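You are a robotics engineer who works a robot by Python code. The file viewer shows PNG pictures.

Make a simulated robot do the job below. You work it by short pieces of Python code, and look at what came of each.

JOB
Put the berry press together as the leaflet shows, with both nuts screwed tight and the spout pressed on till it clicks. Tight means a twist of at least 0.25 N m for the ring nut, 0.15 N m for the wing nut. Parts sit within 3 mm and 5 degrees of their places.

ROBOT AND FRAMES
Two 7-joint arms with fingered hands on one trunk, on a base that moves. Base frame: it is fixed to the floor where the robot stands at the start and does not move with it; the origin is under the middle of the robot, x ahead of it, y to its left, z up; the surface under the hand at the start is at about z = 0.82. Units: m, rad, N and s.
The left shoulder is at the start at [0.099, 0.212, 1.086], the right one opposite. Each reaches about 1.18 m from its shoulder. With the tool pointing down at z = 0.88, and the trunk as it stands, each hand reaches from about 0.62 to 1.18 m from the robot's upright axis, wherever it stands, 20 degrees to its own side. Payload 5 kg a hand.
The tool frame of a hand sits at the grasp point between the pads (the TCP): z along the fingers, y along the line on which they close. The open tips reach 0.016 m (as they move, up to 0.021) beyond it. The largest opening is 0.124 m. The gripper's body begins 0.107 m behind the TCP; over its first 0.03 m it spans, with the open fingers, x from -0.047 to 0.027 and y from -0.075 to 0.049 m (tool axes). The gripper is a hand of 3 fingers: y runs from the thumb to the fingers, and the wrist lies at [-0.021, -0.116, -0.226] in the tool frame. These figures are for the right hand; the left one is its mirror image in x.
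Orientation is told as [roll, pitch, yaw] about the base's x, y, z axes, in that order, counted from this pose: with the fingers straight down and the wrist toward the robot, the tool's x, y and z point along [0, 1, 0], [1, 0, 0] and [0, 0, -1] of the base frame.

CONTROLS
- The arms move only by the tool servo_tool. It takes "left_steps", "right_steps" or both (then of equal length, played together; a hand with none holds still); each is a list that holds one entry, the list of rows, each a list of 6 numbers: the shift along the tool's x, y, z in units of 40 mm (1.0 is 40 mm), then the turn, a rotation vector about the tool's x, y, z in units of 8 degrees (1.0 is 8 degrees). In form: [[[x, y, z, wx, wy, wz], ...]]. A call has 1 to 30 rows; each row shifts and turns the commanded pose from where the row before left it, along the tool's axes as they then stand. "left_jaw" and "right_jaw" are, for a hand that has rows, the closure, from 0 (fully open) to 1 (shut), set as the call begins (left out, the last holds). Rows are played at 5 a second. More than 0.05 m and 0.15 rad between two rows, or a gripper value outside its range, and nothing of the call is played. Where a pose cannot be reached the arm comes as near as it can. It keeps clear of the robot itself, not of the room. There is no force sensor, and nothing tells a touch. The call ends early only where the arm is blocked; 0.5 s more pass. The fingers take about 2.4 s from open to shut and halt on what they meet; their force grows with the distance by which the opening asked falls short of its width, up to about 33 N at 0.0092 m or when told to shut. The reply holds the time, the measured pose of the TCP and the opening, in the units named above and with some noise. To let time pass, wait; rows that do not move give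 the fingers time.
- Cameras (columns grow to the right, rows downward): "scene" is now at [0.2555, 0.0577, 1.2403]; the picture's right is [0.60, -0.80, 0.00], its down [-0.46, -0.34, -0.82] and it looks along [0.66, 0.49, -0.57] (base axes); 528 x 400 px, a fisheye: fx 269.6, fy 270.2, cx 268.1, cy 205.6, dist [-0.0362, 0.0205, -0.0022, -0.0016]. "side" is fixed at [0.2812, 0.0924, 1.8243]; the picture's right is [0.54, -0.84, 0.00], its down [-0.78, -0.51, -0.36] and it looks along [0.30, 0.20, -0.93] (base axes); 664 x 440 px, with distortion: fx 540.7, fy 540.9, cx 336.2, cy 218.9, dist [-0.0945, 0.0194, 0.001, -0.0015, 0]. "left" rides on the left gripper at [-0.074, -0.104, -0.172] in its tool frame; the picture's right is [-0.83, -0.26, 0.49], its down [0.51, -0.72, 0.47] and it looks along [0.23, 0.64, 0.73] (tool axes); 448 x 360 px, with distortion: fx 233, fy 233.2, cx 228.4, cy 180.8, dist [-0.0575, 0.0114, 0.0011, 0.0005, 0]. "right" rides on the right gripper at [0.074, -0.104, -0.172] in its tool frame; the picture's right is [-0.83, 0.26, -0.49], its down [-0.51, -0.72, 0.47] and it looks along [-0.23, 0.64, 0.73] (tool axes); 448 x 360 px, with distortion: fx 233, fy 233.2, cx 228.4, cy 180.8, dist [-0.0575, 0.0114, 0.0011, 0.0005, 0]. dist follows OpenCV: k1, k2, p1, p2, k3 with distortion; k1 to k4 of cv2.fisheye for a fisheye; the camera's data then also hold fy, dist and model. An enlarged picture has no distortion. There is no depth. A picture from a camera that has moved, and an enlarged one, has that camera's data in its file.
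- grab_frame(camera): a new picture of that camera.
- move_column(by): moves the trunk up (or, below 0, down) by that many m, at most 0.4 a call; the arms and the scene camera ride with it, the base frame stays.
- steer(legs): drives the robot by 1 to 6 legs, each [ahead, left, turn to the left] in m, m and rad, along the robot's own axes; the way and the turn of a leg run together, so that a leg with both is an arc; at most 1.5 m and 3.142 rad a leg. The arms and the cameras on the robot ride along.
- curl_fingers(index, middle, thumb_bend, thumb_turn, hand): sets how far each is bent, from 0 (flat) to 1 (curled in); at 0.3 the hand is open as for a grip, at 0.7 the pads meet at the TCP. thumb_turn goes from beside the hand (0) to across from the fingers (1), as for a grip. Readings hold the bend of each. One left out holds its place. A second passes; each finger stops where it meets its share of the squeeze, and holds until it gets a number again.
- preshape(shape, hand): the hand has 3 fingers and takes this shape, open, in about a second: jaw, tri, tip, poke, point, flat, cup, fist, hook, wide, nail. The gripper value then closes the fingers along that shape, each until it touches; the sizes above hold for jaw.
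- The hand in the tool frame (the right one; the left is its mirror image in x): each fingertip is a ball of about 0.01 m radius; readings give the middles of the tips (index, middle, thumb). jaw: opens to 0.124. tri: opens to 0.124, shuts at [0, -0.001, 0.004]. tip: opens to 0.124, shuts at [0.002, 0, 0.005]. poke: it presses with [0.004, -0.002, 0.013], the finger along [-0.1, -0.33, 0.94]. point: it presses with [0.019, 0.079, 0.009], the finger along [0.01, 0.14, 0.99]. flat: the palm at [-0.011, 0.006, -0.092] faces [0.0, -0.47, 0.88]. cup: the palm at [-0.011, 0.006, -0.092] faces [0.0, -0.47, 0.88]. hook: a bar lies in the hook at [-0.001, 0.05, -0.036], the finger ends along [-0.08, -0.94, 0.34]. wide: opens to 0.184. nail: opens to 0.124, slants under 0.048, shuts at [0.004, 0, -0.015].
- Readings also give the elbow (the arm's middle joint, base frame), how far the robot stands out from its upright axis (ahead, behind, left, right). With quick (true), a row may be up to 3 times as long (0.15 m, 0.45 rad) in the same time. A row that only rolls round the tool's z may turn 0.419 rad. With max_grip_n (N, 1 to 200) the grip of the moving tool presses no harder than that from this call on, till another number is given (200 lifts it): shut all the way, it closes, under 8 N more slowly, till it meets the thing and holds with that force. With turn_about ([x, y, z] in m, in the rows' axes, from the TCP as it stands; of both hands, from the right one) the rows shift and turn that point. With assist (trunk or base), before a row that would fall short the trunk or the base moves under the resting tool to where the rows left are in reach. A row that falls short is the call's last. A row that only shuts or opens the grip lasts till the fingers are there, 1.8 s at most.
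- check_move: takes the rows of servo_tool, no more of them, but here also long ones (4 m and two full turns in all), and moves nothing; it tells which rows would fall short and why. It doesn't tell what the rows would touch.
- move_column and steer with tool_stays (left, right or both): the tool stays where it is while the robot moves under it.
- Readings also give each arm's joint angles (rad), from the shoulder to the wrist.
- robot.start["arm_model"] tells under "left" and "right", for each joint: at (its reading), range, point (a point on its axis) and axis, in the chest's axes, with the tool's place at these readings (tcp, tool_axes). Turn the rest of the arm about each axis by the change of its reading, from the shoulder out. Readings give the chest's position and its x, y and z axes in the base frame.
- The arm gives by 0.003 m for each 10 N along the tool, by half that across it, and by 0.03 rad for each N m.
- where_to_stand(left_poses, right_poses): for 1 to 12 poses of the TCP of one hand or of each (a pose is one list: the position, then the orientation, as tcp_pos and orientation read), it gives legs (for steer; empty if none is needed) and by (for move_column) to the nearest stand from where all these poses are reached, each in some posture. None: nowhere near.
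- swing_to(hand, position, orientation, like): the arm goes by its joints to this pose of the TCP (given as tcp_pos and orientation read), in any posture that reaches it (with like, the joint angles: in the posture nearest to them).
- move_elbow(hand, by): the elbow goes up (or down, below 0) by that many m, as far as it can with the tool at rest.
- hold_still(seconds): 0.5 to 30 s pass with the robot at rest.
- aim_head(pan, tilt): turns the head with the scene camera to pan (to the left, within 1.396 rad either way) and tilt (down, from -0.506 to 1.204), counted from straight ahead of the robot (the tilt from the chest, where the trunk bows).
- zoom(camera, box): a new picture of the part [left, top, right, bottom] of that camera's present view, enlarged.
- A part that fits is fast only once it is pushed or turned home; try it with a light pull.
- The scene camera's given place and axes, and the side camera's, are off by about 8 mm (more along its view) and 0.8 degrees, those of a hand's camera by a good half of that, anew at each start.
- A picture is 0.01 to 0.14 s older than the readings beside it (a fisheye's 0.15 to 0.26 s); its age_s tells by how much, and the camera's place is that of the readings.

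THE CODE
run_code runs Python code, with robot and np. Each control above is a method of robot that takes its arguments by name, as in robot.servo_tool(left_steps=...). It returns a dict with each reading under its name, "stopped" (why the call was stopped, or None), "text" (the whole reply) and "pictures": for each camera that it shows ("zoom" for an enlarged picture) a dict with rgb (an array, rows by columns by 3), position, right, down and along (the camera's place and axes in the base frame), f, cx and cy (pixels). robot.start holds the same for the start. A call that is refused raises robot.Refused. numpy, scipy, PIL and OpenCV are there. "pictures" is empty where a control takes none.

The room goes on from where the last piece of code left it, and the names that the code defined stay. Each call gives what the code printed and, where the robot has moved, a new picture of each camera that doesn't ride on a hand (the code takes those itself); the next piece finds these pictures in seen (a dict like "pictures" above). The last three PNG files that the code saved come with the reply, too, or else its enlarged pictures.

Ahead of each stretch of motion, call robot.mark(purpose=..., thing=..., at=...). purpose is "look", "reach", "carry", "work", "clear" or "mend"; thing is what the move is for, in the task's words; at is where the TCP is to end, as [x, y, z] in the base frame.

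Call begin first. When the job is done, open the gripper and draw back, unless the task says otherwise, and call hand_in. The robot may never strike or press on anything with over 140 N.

Request:
begin()

```text
The code runs in /workdir/runs/start0.
clock: 0.0
left_tcp_pos: [0.5196, 0.5306, 1.0783]
left_orientation: [0.0, 0.001, 0.001]
left_gripper_width: 0.1236
left_shape: jaw
left_bend: [0.3, 0.3, 0.3, 0.97]
left_fingertips: [[-0.0093, 0.0705, 0.0043], [0.0162, 0.071, 0.0043], [-0.0004, -0.0716, 0.0021]]
left_joint angles: [0.522, 1.33, 0.86, 2.142, 1.47, -1.74, 0.386]
left_elbow: [0.1138, 0.6823, 0.996]
right_tcp_pos: [0.7654, -0.0326, 1.0854]
right_orientation: [0.001, 0.0, 0.0]
right_gripper_width: 0.1237
right_shape: jaw
right_bend: [0.3, 0.3, 0.3, 0.97]
right_fingertips: [[0.0089, 0.0708, 0.0033], [-0.0158, 0.0718, 0.0048], [0.0001, -0.0719, 0.0018]]
right_joint angles: [2.009, 0.405, -0.806, 1.841, 0.859, -2.011, 0.967]
right_elbow: [0.5466, -0.3753, 1.0244]
trunk travel left (down, up): [-0.275, 0.288]
robot x, y, heading: [-0.0034, -0.0049, 0.0]
stands out: [0.861, 0.297, 0.765, 0.466]
chest position: [0.0832, -0.0007, 1.0979]
chest axes: [[0.8074, 0.0, -0.59], [0.0, 1.0, 0.0], [0.59, 0.0, 0.8074]]
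head pan, tilt: [0.639, 0.609]
at 0 s; pictures: scene, side
```

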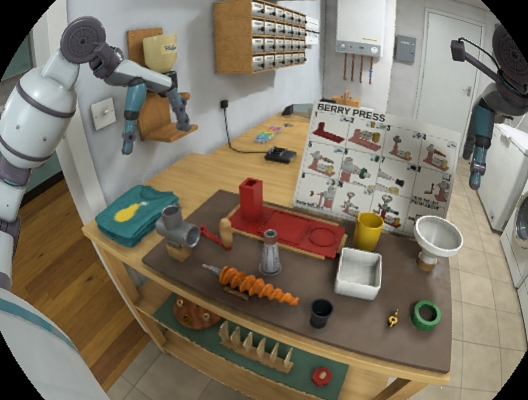

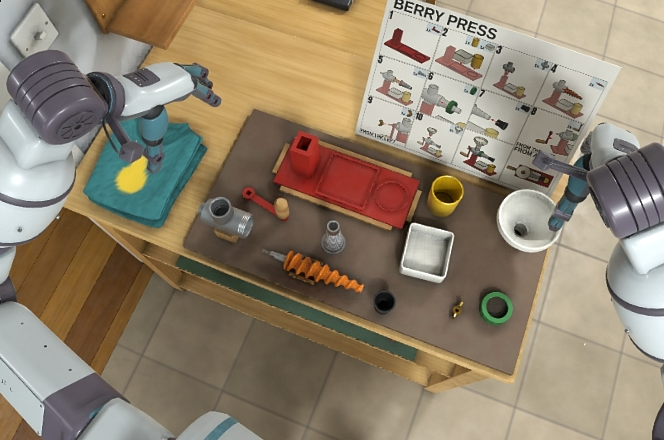

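```python
from PIL import Image
import cv2, json
def save(p,name):
    Image.fromarray(np.asarray(p['rgb']).astype(np.uint8)).save(name)
def Z(cam,box,name):
    r=robot.zoom(camera=cam,box=box); p=r['pictures']['zoom']; save(p,name); return p
p=Z('scene',[290,95,465,245],'a.png'); print(p['rgb'].shape, {k:v for k,v in p.items() if k!='rgb'})
p=Z('side',[350,0,625,200],'b.png'); print(p['rgb'].shape)
print(robot.start.keys())
print(robot.start['arm_model'])
```

```text
(528, 528, 3) {'position': array([0.2555, 0.0577, 1.2403]), 'right': array([ 0.5959, -0.803 ,  0.    ]), 'down': array([-0.4595, -0.341 , -0.8201]), 'along': array([ 0.6586,  0.4887, -0.5722]), 'f': 577.8, 'cx': -47.7, 'cy': 371.8, 'age_s': 0.263}
(441, 664, 3)
dict_keys(['stopped', 'text', 'clock', 'left_tcp_pos', 'left_orientation', 'left_gripper_width', 'left_shape', 'left_bend', 'left_fingertips', 'left_joint angles', 'left_elbow', 'right_tcp_pos', 'right_orientation', 'right_gripper_width', 'right_shape', 'right_bend', 'right_fingertips', 'right_joint angles', 'right_elbow', 'trunk travel left (down, up)', 'robot x, y, heading', 'stands out', 'chest position', 'chest axes', 'head pan, tilt', 'pictures', 'arm_model'])
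{'left': {'at': [0.52098, 1.32942, 0.85992, 2.141, 1.47027, -1.73957, 0.38659], 'range': [[-1.15192, 2.96706], [-0.40143, 2.56563], [-2.56563, 2.56563], [0.03491, 2.51327], [-2.86234, 2.86234], [-2.00713, 2.00713], [-3.00197, 3.00197]], 'point': [[0.02, 0.1279, 0.0], [0.02, 0.2117, 0.0], [0.0371, 0.3511, -0.0298], [0.0841, 0.6828, -0.0646], [0.1062, 0.6631, 0.0781], [0.1374, 0.5515, 0.3552], [0.19, 0.5515, 0.3393]], 'axis': [[0.0, -1.0, 0.0], [0.8673, 0.0, 0.4978], [-0.119, -0.971, 0.2074], [0.9726, -0.156, -0.1722], [-0.1038, 0.3716, -0.9226], [-0.1092, -0.9262, -0.3608], [-0.9571, 0.0, 0.2897]], 'slides': [False, False, False, False, False, False, False], 'tcp': [0.3639, 0.5302, 0.2414], 'tool_axes': [[0.0, 1.0, -0.0001], [0.8074, 0.0, 0.59], [0.59, -0.0001, -0.8074]]}, 'right': {'at': [2.00887, 0.40457, -0.80687, 1.84132, 0.85888, -2.00992, 0.96674], 'range': [[-1.15192, 2.96706], [-0.40143, 2.56563], [-2.56563, 2.56563], [0.03491, 2.51327], [-2.86234, 2.86234], [-2.00713, 2.00713], [-3.00197, 3.00197]], 'point': [[0.02, -0.128, 0.0], [0.02, -0.2117, 0.0], [0.1395, -0.2682, 0.056], [0.4169, -0.3762, 0.2134], [0.409, -0.2782, 0.3211], [0.3318, -0.0545, 0.5059], [0.3844, -0.0545, 0.4899]], 'axis': [[0.0, -1.0, 0.0], [0.4243, 0.0, -0.9055], [0.8324, -0.3936, 0.39], [-0.5529, -0.6359, 0.5384], [-0.2573, 0.7449, 0.6156], [0.2388, -0.5683, 0.7874], [0.9569, -0.0003, -0.2904]], 'slides': [False, False, False, False, False, False, False], 'tcp': [0.5582, -0.0332, 0.392], 'tool_axes': [[0.0004, 1.0, 0.0003], [0.8078, -0.0005, 0.5895], [0.5895, 0.0, -0.8078]]}}
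at 0 s; pictures: a.png, b.png
```

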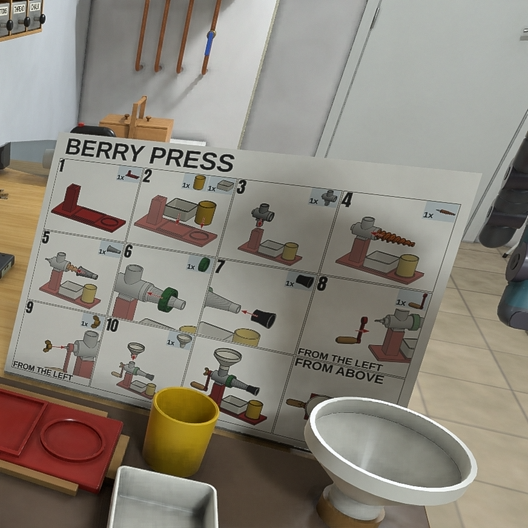

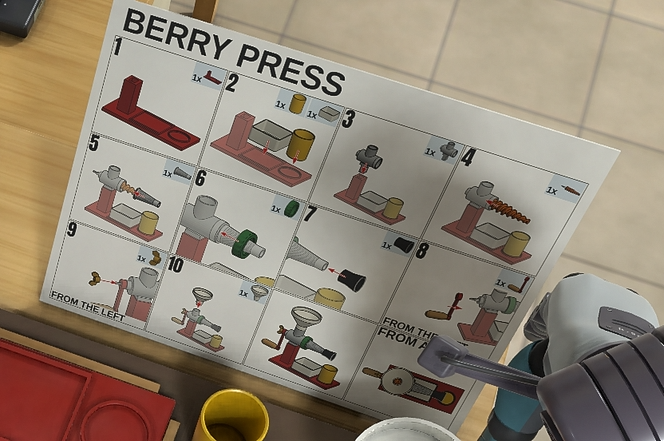

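```python
def up(name,s=2):
    im=Image.open(name); im.resize((int(im.width*s),int(im.height*s)),Image.LANCZOS).save(name)
p=Z('side',[375,5,495,85],'a.png'); up('a.png',1.6)
p=Z('side',[485,30,605,120],'b.png'); up('b.png',1.6)
p=Z('side',[365,48,485,128],'c.png'); up('c.png',1.6)
```

```text
at 0 s; pictures: a.png, b.png, c.png
```

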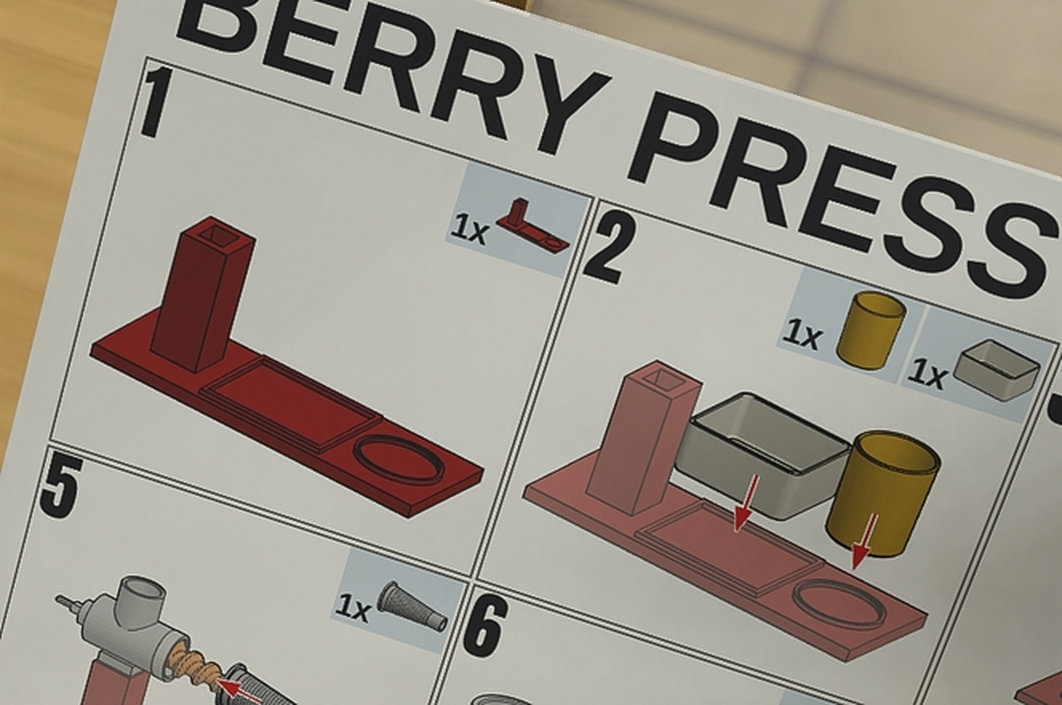

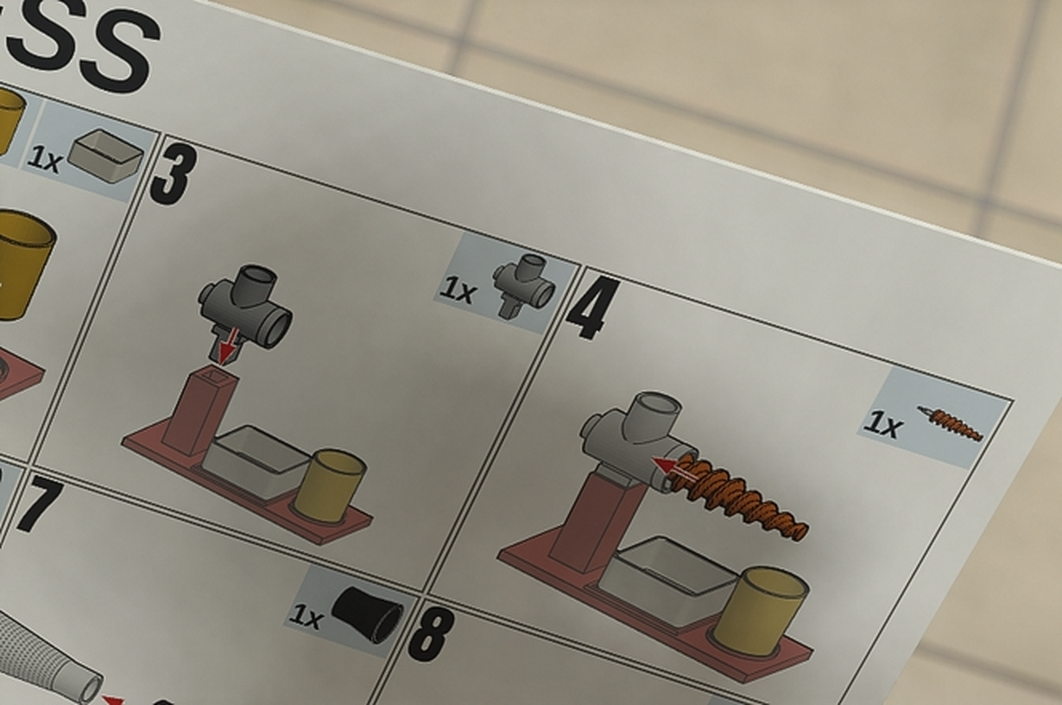

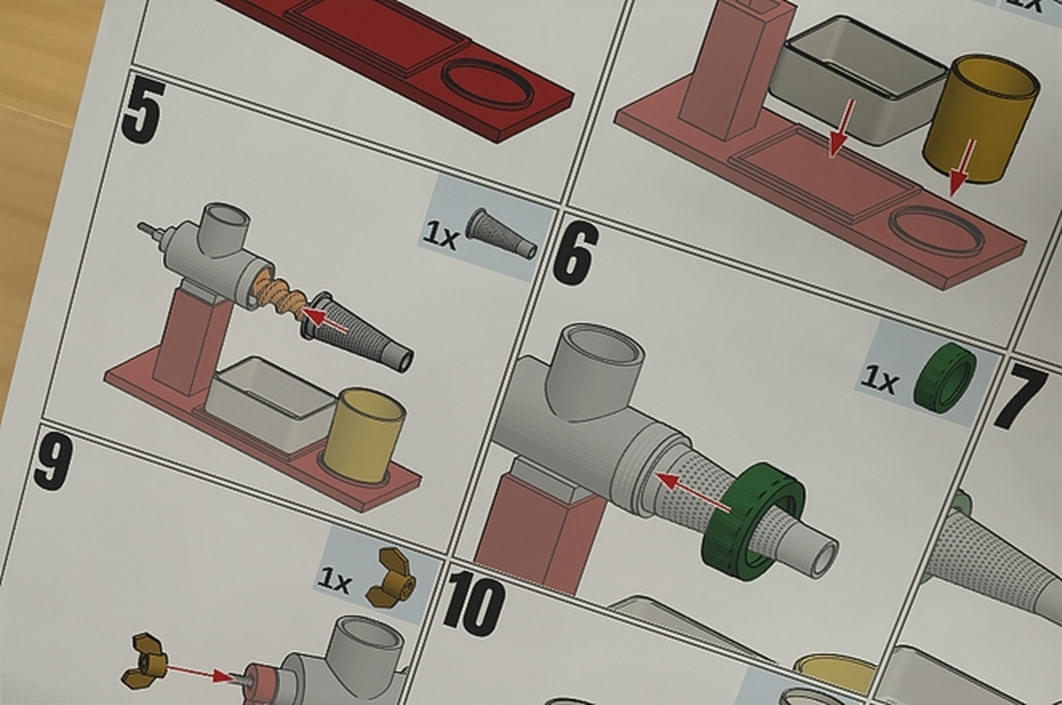

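```python
p=Z('side',[455,75,590,165],'a.png'); up('a.png',1.6)
p=Z('side',[350,85,470,165],'b.png'); up('b.png',1.6)
p=Z('side',[450,115,570,195],'c.png'); up('c.png',1.6)
```

```text
at 0 s; pictures: a.png, b.png, c.png
```

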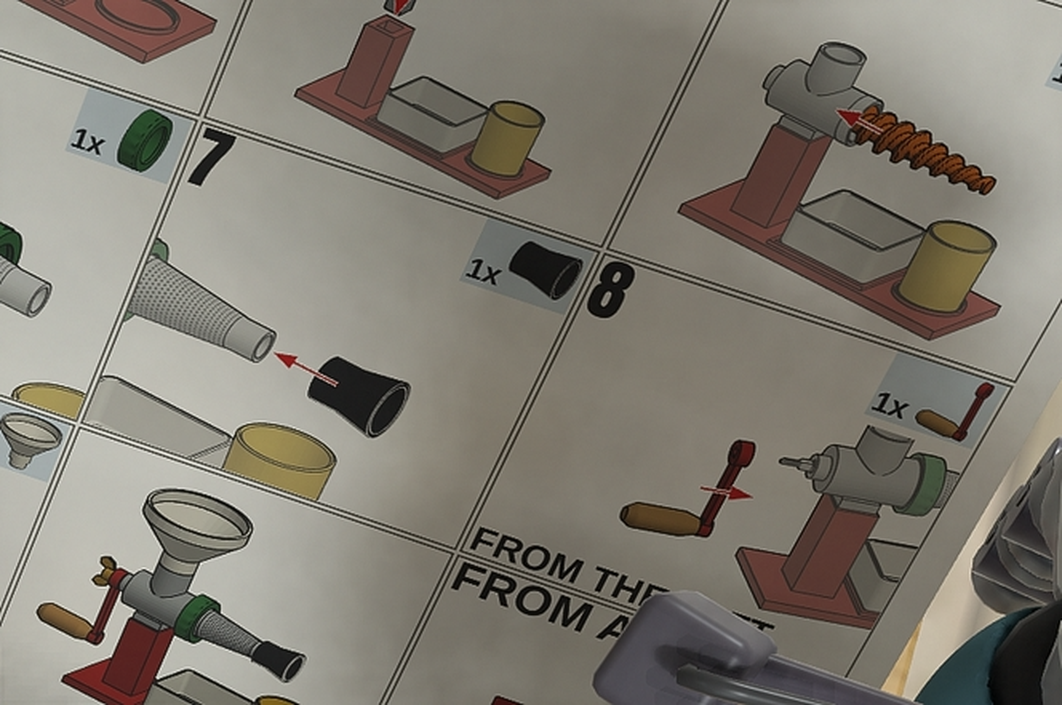

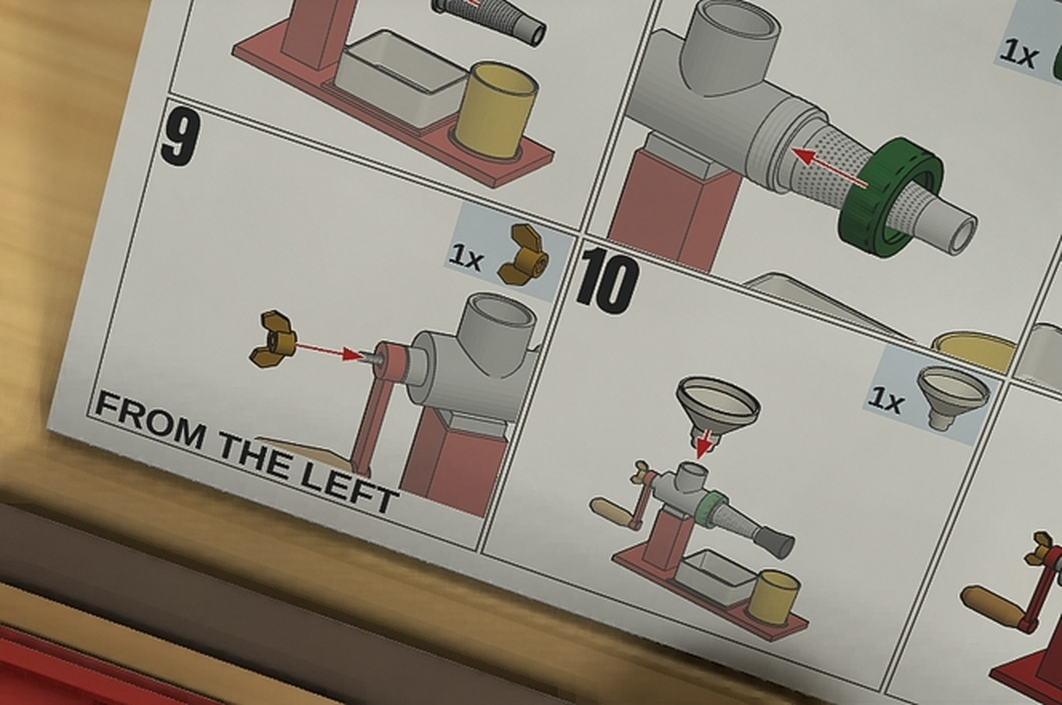

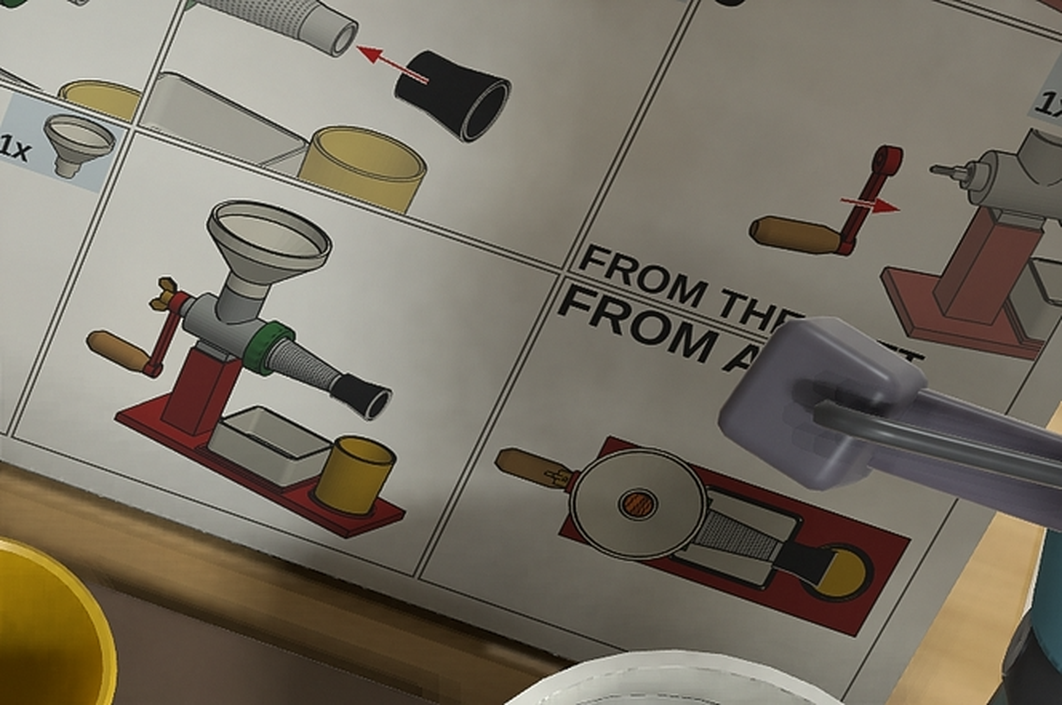

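```python
P={}
P['s1']=Z('side',[185,120,365,240],'a.png'); up('a.png',1.6)
P['s2']=Z('side',[250,205,430,325],'b.png'); up('b.png',1.6)
P['s3']=Z('side',[385,165,580,335],'c.png'); up('c.png',1.6)
```

```text
at 0 s; pictures: a.png, b.png, c.png
```

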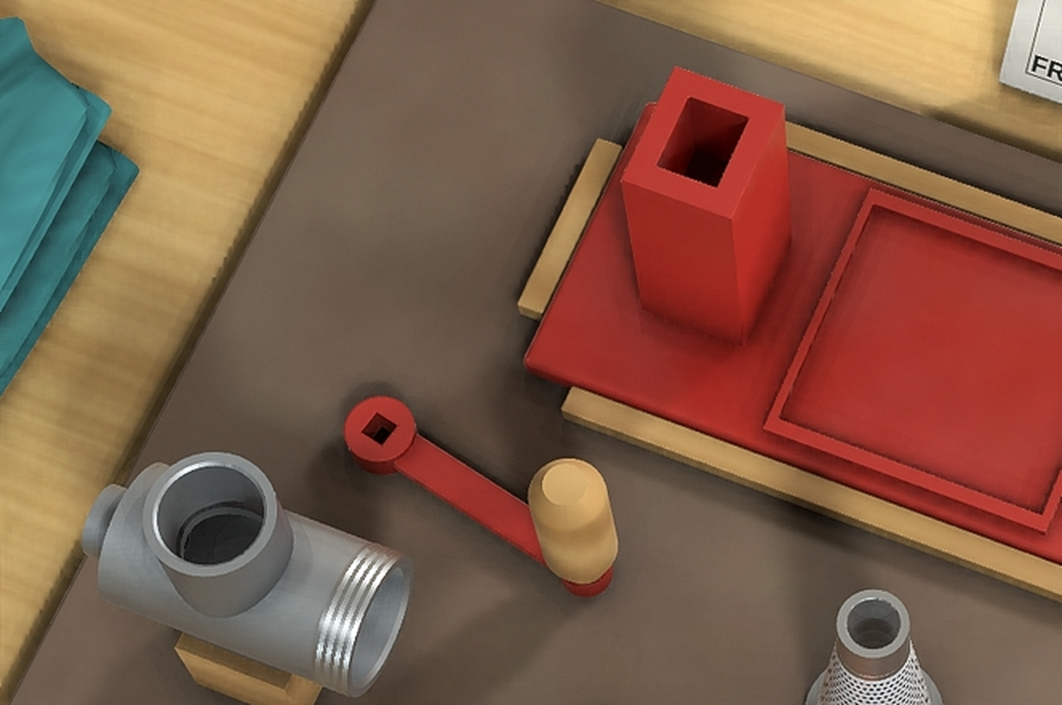

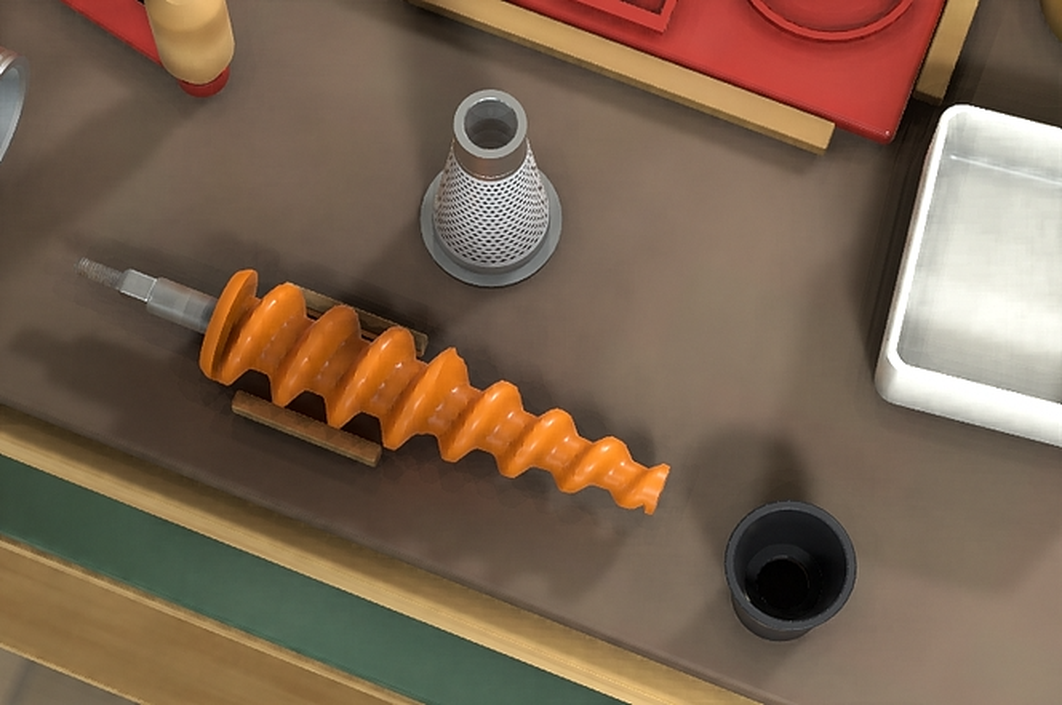

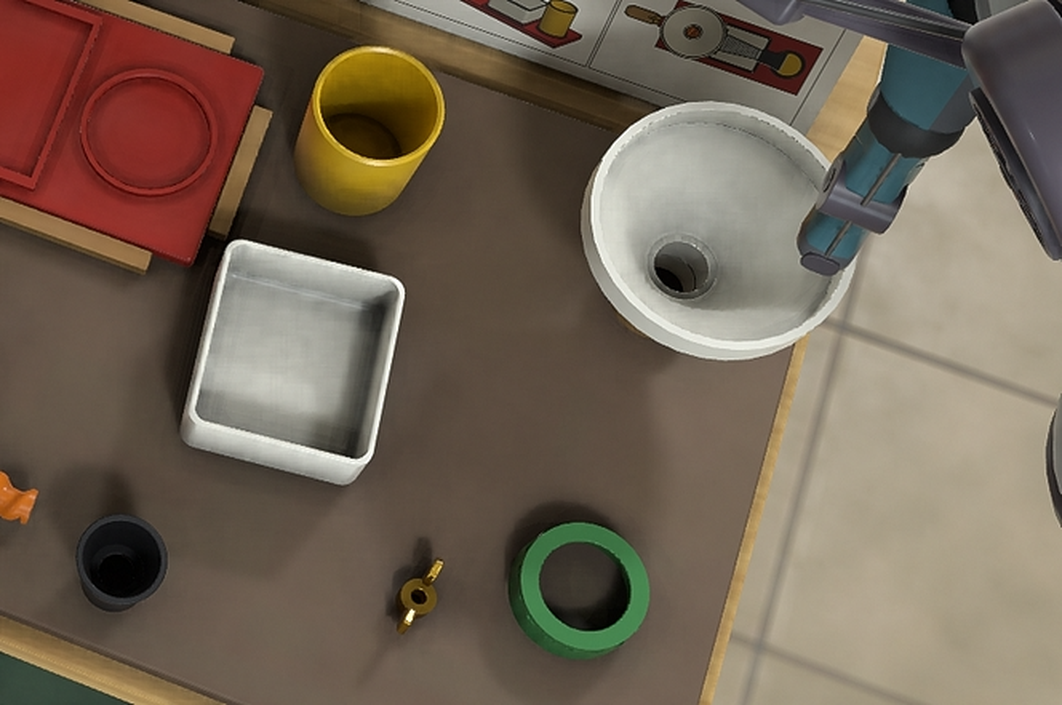

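```python
P['h1']=Z('scene',[150,170,270,280],'a.png'); up('a.png',1.8)
P['h2']=Z('scene',[195,215,345,335],'b.png'); up('b.png',1.8)
P['h3']=Z('scene',[325,200,470,345],'c.png'); up('c.png',1.8)
```

```text
at 0 s; pictures: a.png, b.png, c.png
```

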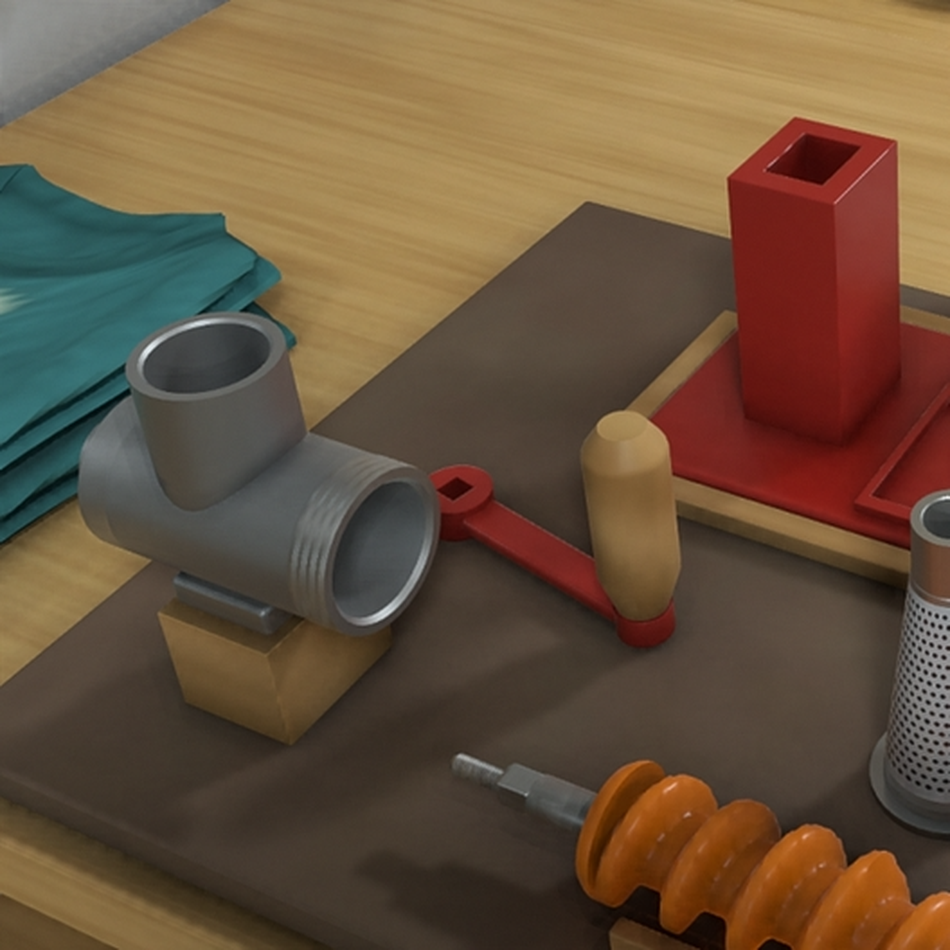

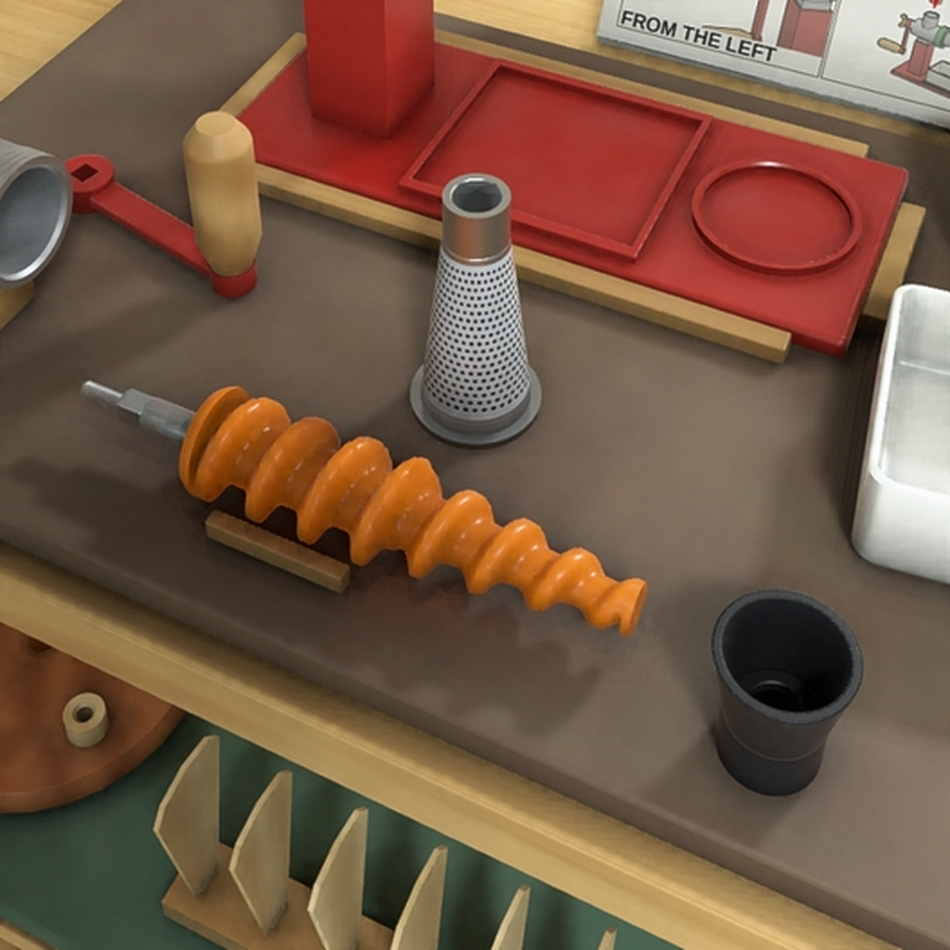

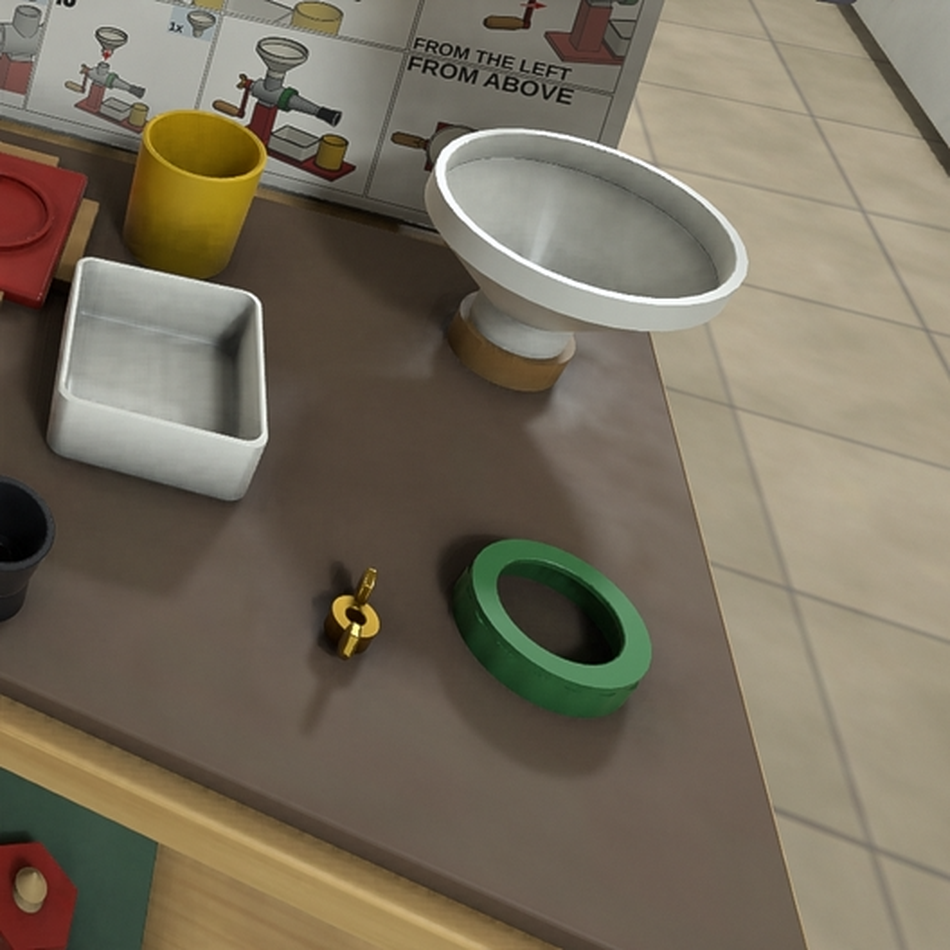

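```python
from scipy.spatial.transform import Rotation as Rot
np.set_printoptions(precision=4,suppress=True,linewidth=160)
def ray(p,u,v,s=1.0):
    u=(u+0.5)/s-0.5; v=(v+0.5)/s-0.5
    if 'dist' in p and p['dist'] is not None:
        K=np.array([[p['f'],0,p['cx']],[0,p.get('fy',p['f']),p['cy']],[0,0,1.]])
        pt=np.array([[[u,v]]],float)
        if 'fish' in str(p.get('model','')): x,y=cv2.fisheye.undistortPoints(pt,K,np.array(p['dist'],float))[0,0]
        else: x,y=cv2.undistortPoints(pt,K,np.array(p['dist'],float))[0,0]
    else:
        x=(u-p['cx'])/p['f']; y=(v-p['cy'])/p['f']
    d=np.array(p['along'])+x*np.array(p['right'])+y*np.array(p['down'])
    return np.array(p['position'],float), d/np.linalg.norm(d)
def tri(*rays):
    A=np.zeros((3,3)); b=np.zeros(3)
    for o,d in rays:
        M=np.eye(3)-np.outer(d,d); A+=M; b+=M@o
    x=np.linalg.solve(A,b)
    return x,[round(float(np.linalg.norm(np.cross(x-o,d))),4) for o,d in rays]
def hit(r,z):
    o,d=r; return o+d*(z-o[2])/d[2]
pts={
 'post_BL':((677,67),(795,117)),'post_BR':((784,103),(896,140)),'post_FR':((733,218),(835,204)),'post_FL':((622,180),(728,178)),
 'crankhole':((380,428),(456,488)),'knobtop':((565,485),(621,427)),'neck':((209,513),(205,355)),'tray_FL':((765,428),(856,500)),
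 'postfoot_FR':((742,343),(843,444))}
for k,(a,b) in pts.items():
    print(k,tri(ray(P['s1'],*a,1.6),ray(P['h1'],*b,1.8)))
pts={'screen_top':((490,123),(476,193)),'spout_top':((790,565),(787,655)),'aug_tip':((82,265),(86,387)),'aug_end':((660,488),(636,606)),'base_FR':((890,138),(843,348)),'tray_FR':((667,28),(637,255))}
for k,(a,b) in pts.items():
    print(k,tri(ray(P['s2'],*a,1.6),ray(P['h2'],*b,1.8)))
pts={'cup':((378,105),(204,146)),'ring':((585,584),(560,612)),'wing':((419,596),(355,614)),'hopper':((723,225),(590,216)),'bowlBL':((231,243),(80,260))}
for k,(a,b) in pts.items():
    print(k,tri(ray(P['s3'],*a,1.6),ray(P['h3'],*b,1.8)))
for c in ('left','right'):
    r=robot.grab_frame(camera=c); P[c+'0']=r['pictures'][c]; save(P[c+'0'],c+'.png'); up(c+'.png',2)
print({k:v for k,v in P['left0'].items() if k!='rgb'})
```

```text
post_BL (array([0.6877, 0.4381, 0.9234]), [0.0001, 0.0001])
post_BR (array([0.6955, 0.4011, 0.9234]), [0.0002, 0.0002])
post_FR (array([0.6515, 0.3915, 0.9237]), [0.0002, 0.0002])
post_FL (array([0.6436, 0.4293, 0.9236]), [0.0002, 0.0002])
crankhole (array([0.5572, 0.4814, 0.8262]), [0.0, 0.0])
knobtop (array([0.5539, 0.3928, 0.8955]), [0.0001, 0.0001])
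neck (array([0.4754, 0.4661, 0.9355]), [0.0004, 0.0004])
tray_FL (array([0.6287, 0.368 , 0.8295]), [0.0004, 0.0004])
postfoot_FR (array([0.6532, 0.3938, 0.8249]), [0.0007, 0.0007])
screen_top (array([0.5625, 0.2803, 0.914 ]), [0.0002, 0.0002])
spout_top (array([0.5077, 0.1335, 0.8583]), [0.001, 0.001])
aug_tip (array([0.4719, 0.383 , 0.8343]), [0.0007, 0.0007])
aug_end (array([0.5127, 0.183 , 0.8319]), [0.0006, 0.0006])
base_FR (array([0.6604, 0.1819, 0.8207]), [0.0012, 0.0012])
tray_FR (array([0.6507, 0.2658, 0.8283]), [0.0005, 0.0005])
cup (array([0.7507, 0.1414, 0.8876]), [0.0017, 0.0017])
ring (array([ 0.6162, -0.0504,  0.8367]), [0.0029, 0.0029])
wing (array([0.5727, 0.0108, 0.8306]), [0.0018, 0.0018])
hopper (array([ 0.7695, -0.0193,  0.9123]), [0.0034, 0.0034])
bowlBL (array([0.6663, 0.168 , 0.8551]), [0.001, 0.001])
{'position': array([0.4147, 0.4561, 1.249 ]), 'right': array([-0.262 , -0.8304, -0.4919]), 'down': array([-0.722 ,  0.5068, -0.471 ]), 'along': array([ 0.6403,  0.2316, -0.7323]), 'f': 233.0, 'cx': 228.4, 'cy': 180.8, 'fy': 233.2, 'dist': array([-0.0575,  0.0114,  0.0011,  0.0005,  0.    ]), 'model': 'radial', 'age_s': 0.016}
at 0 s; pictures: left.png, right.png
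```

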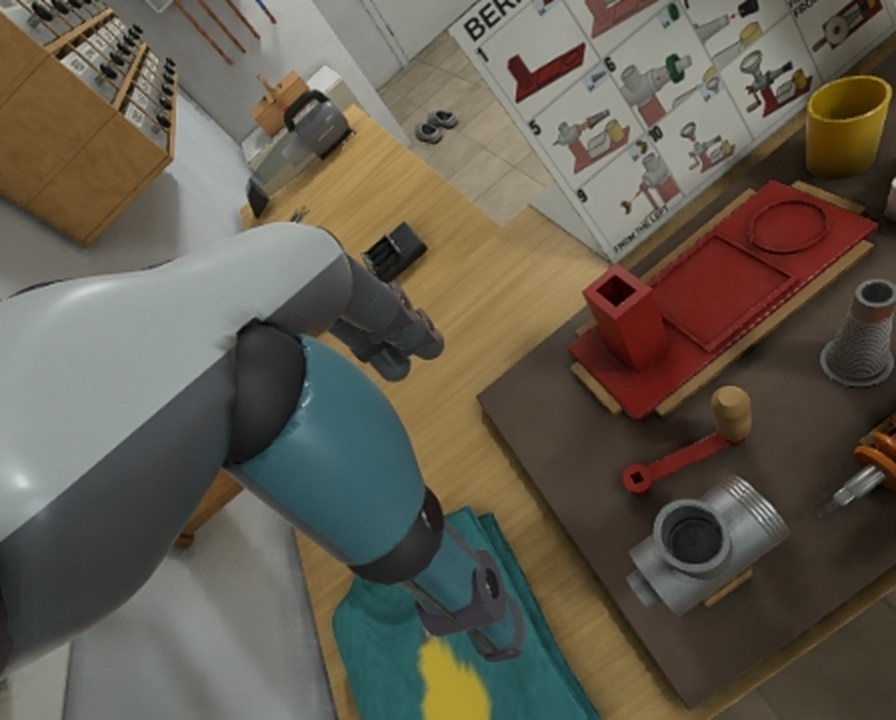

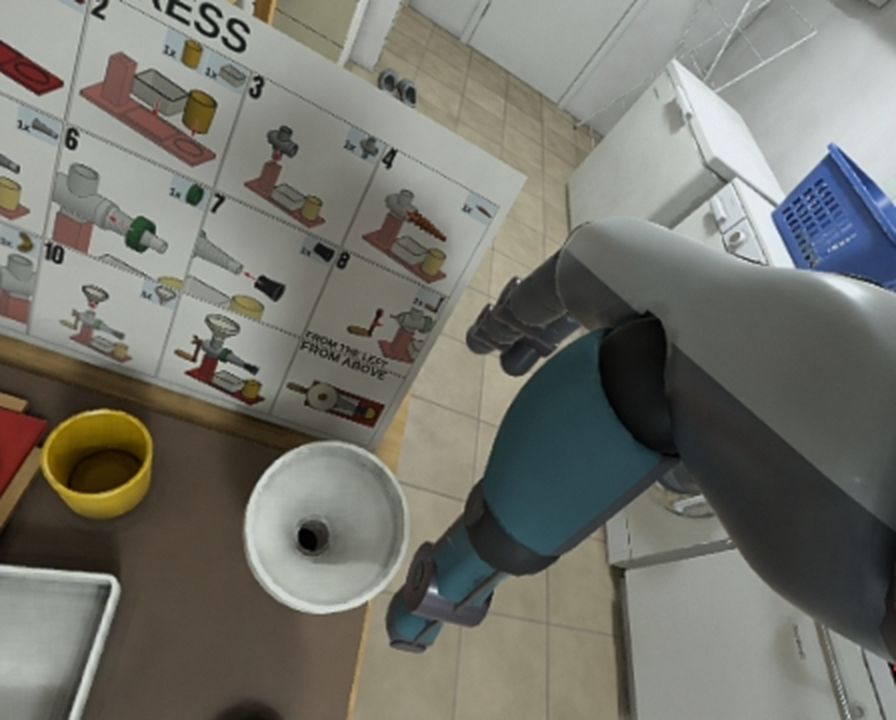

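```python
P['l1']=Z('left',[275,80,448,220],'a.png'); up('a.png',2.4)
P['l2']=Z('left',[230,170,448,360],'b.png'); up('b.png',2.4)
P['r1']=Z('right',[0,150,220,340],'c.png'); up('c.png',2.4)
print(P['l1']['rgb'].shape)
```

```text
(358, 448, 3)
at 0 s; pictures: a.png, b.png, c.png
```

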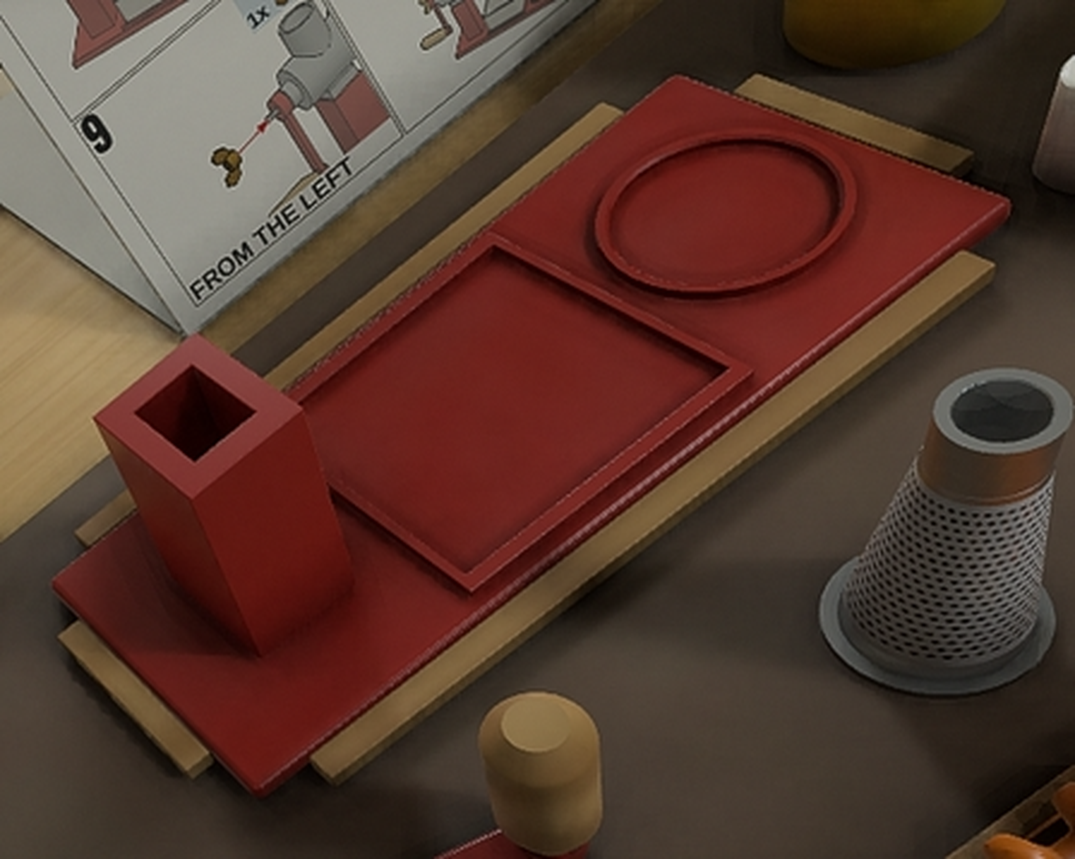

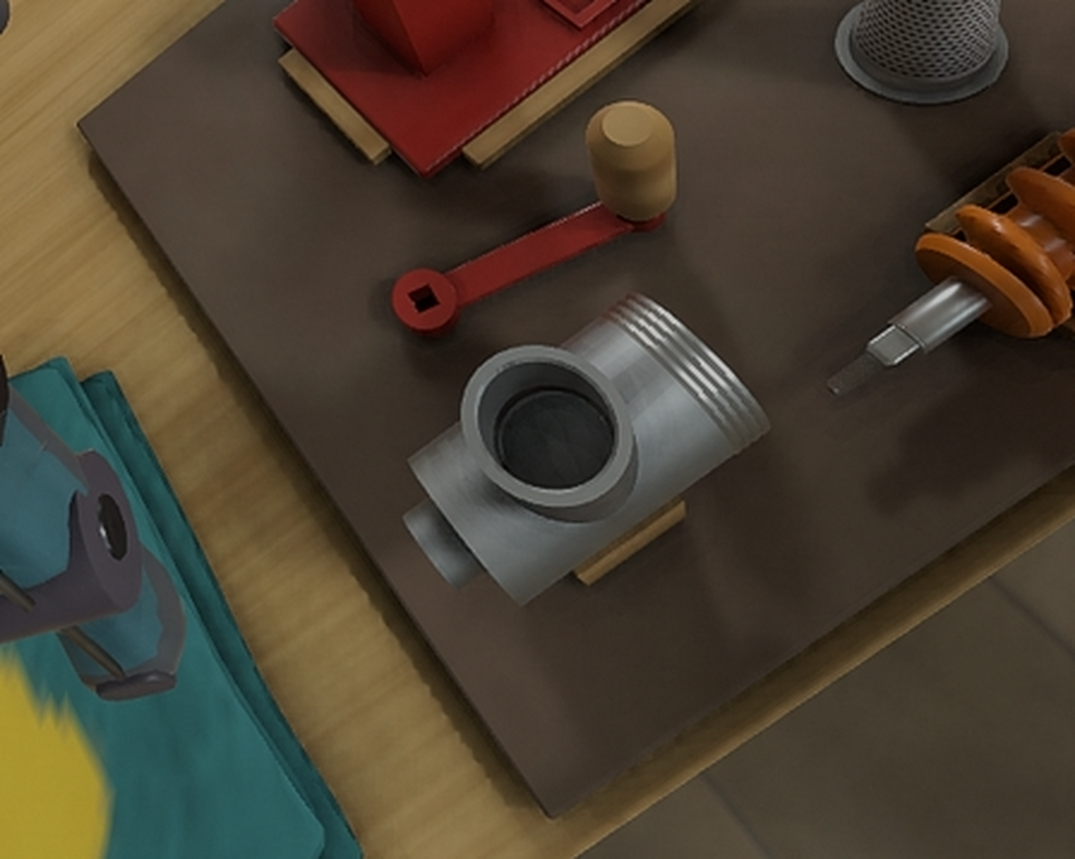

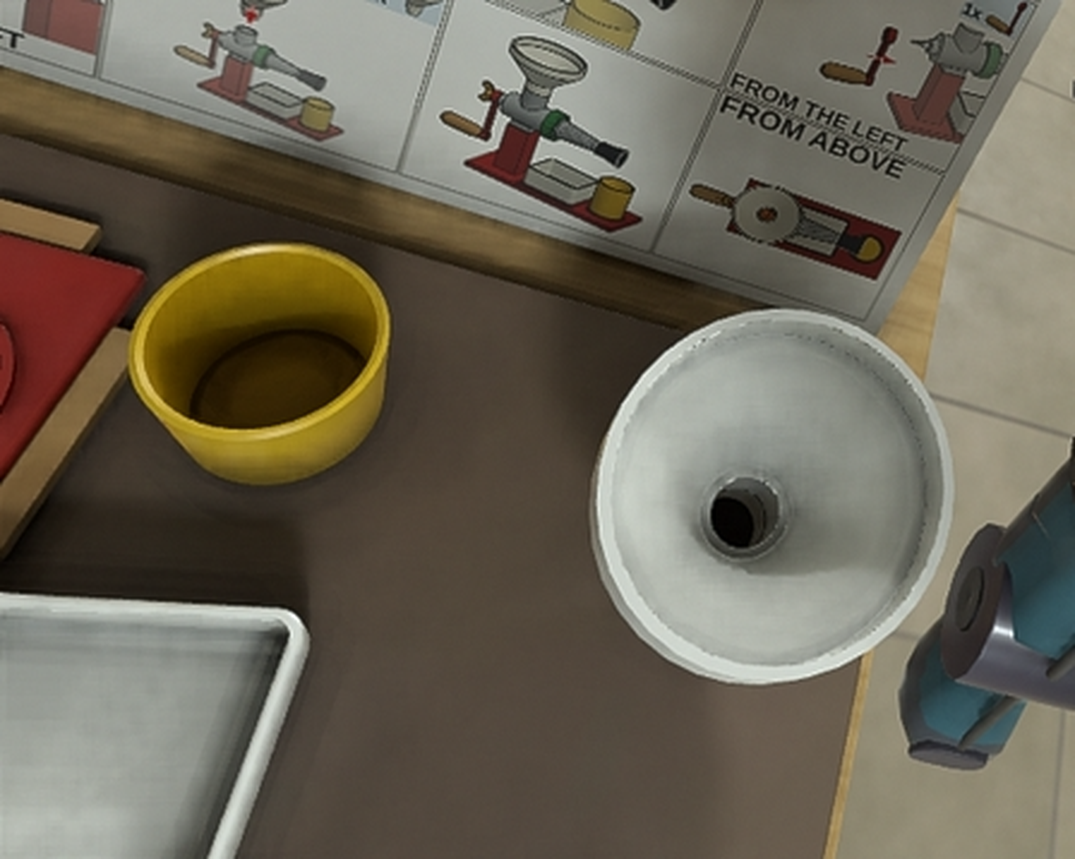

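```python
P['hl']=Z('scene',[60,20,210,170],'a.png'); up('a.png',1.8)
P['sl']=Z('side',[80,50,250,190],'b.png'); up('b.png',1.6)
P['hr']=Z('scene',[430,20,528,200],'c.png'); up('c.png',1.8)
```

```text
at 0 s; pictures: a.png, b.png, c.png
```

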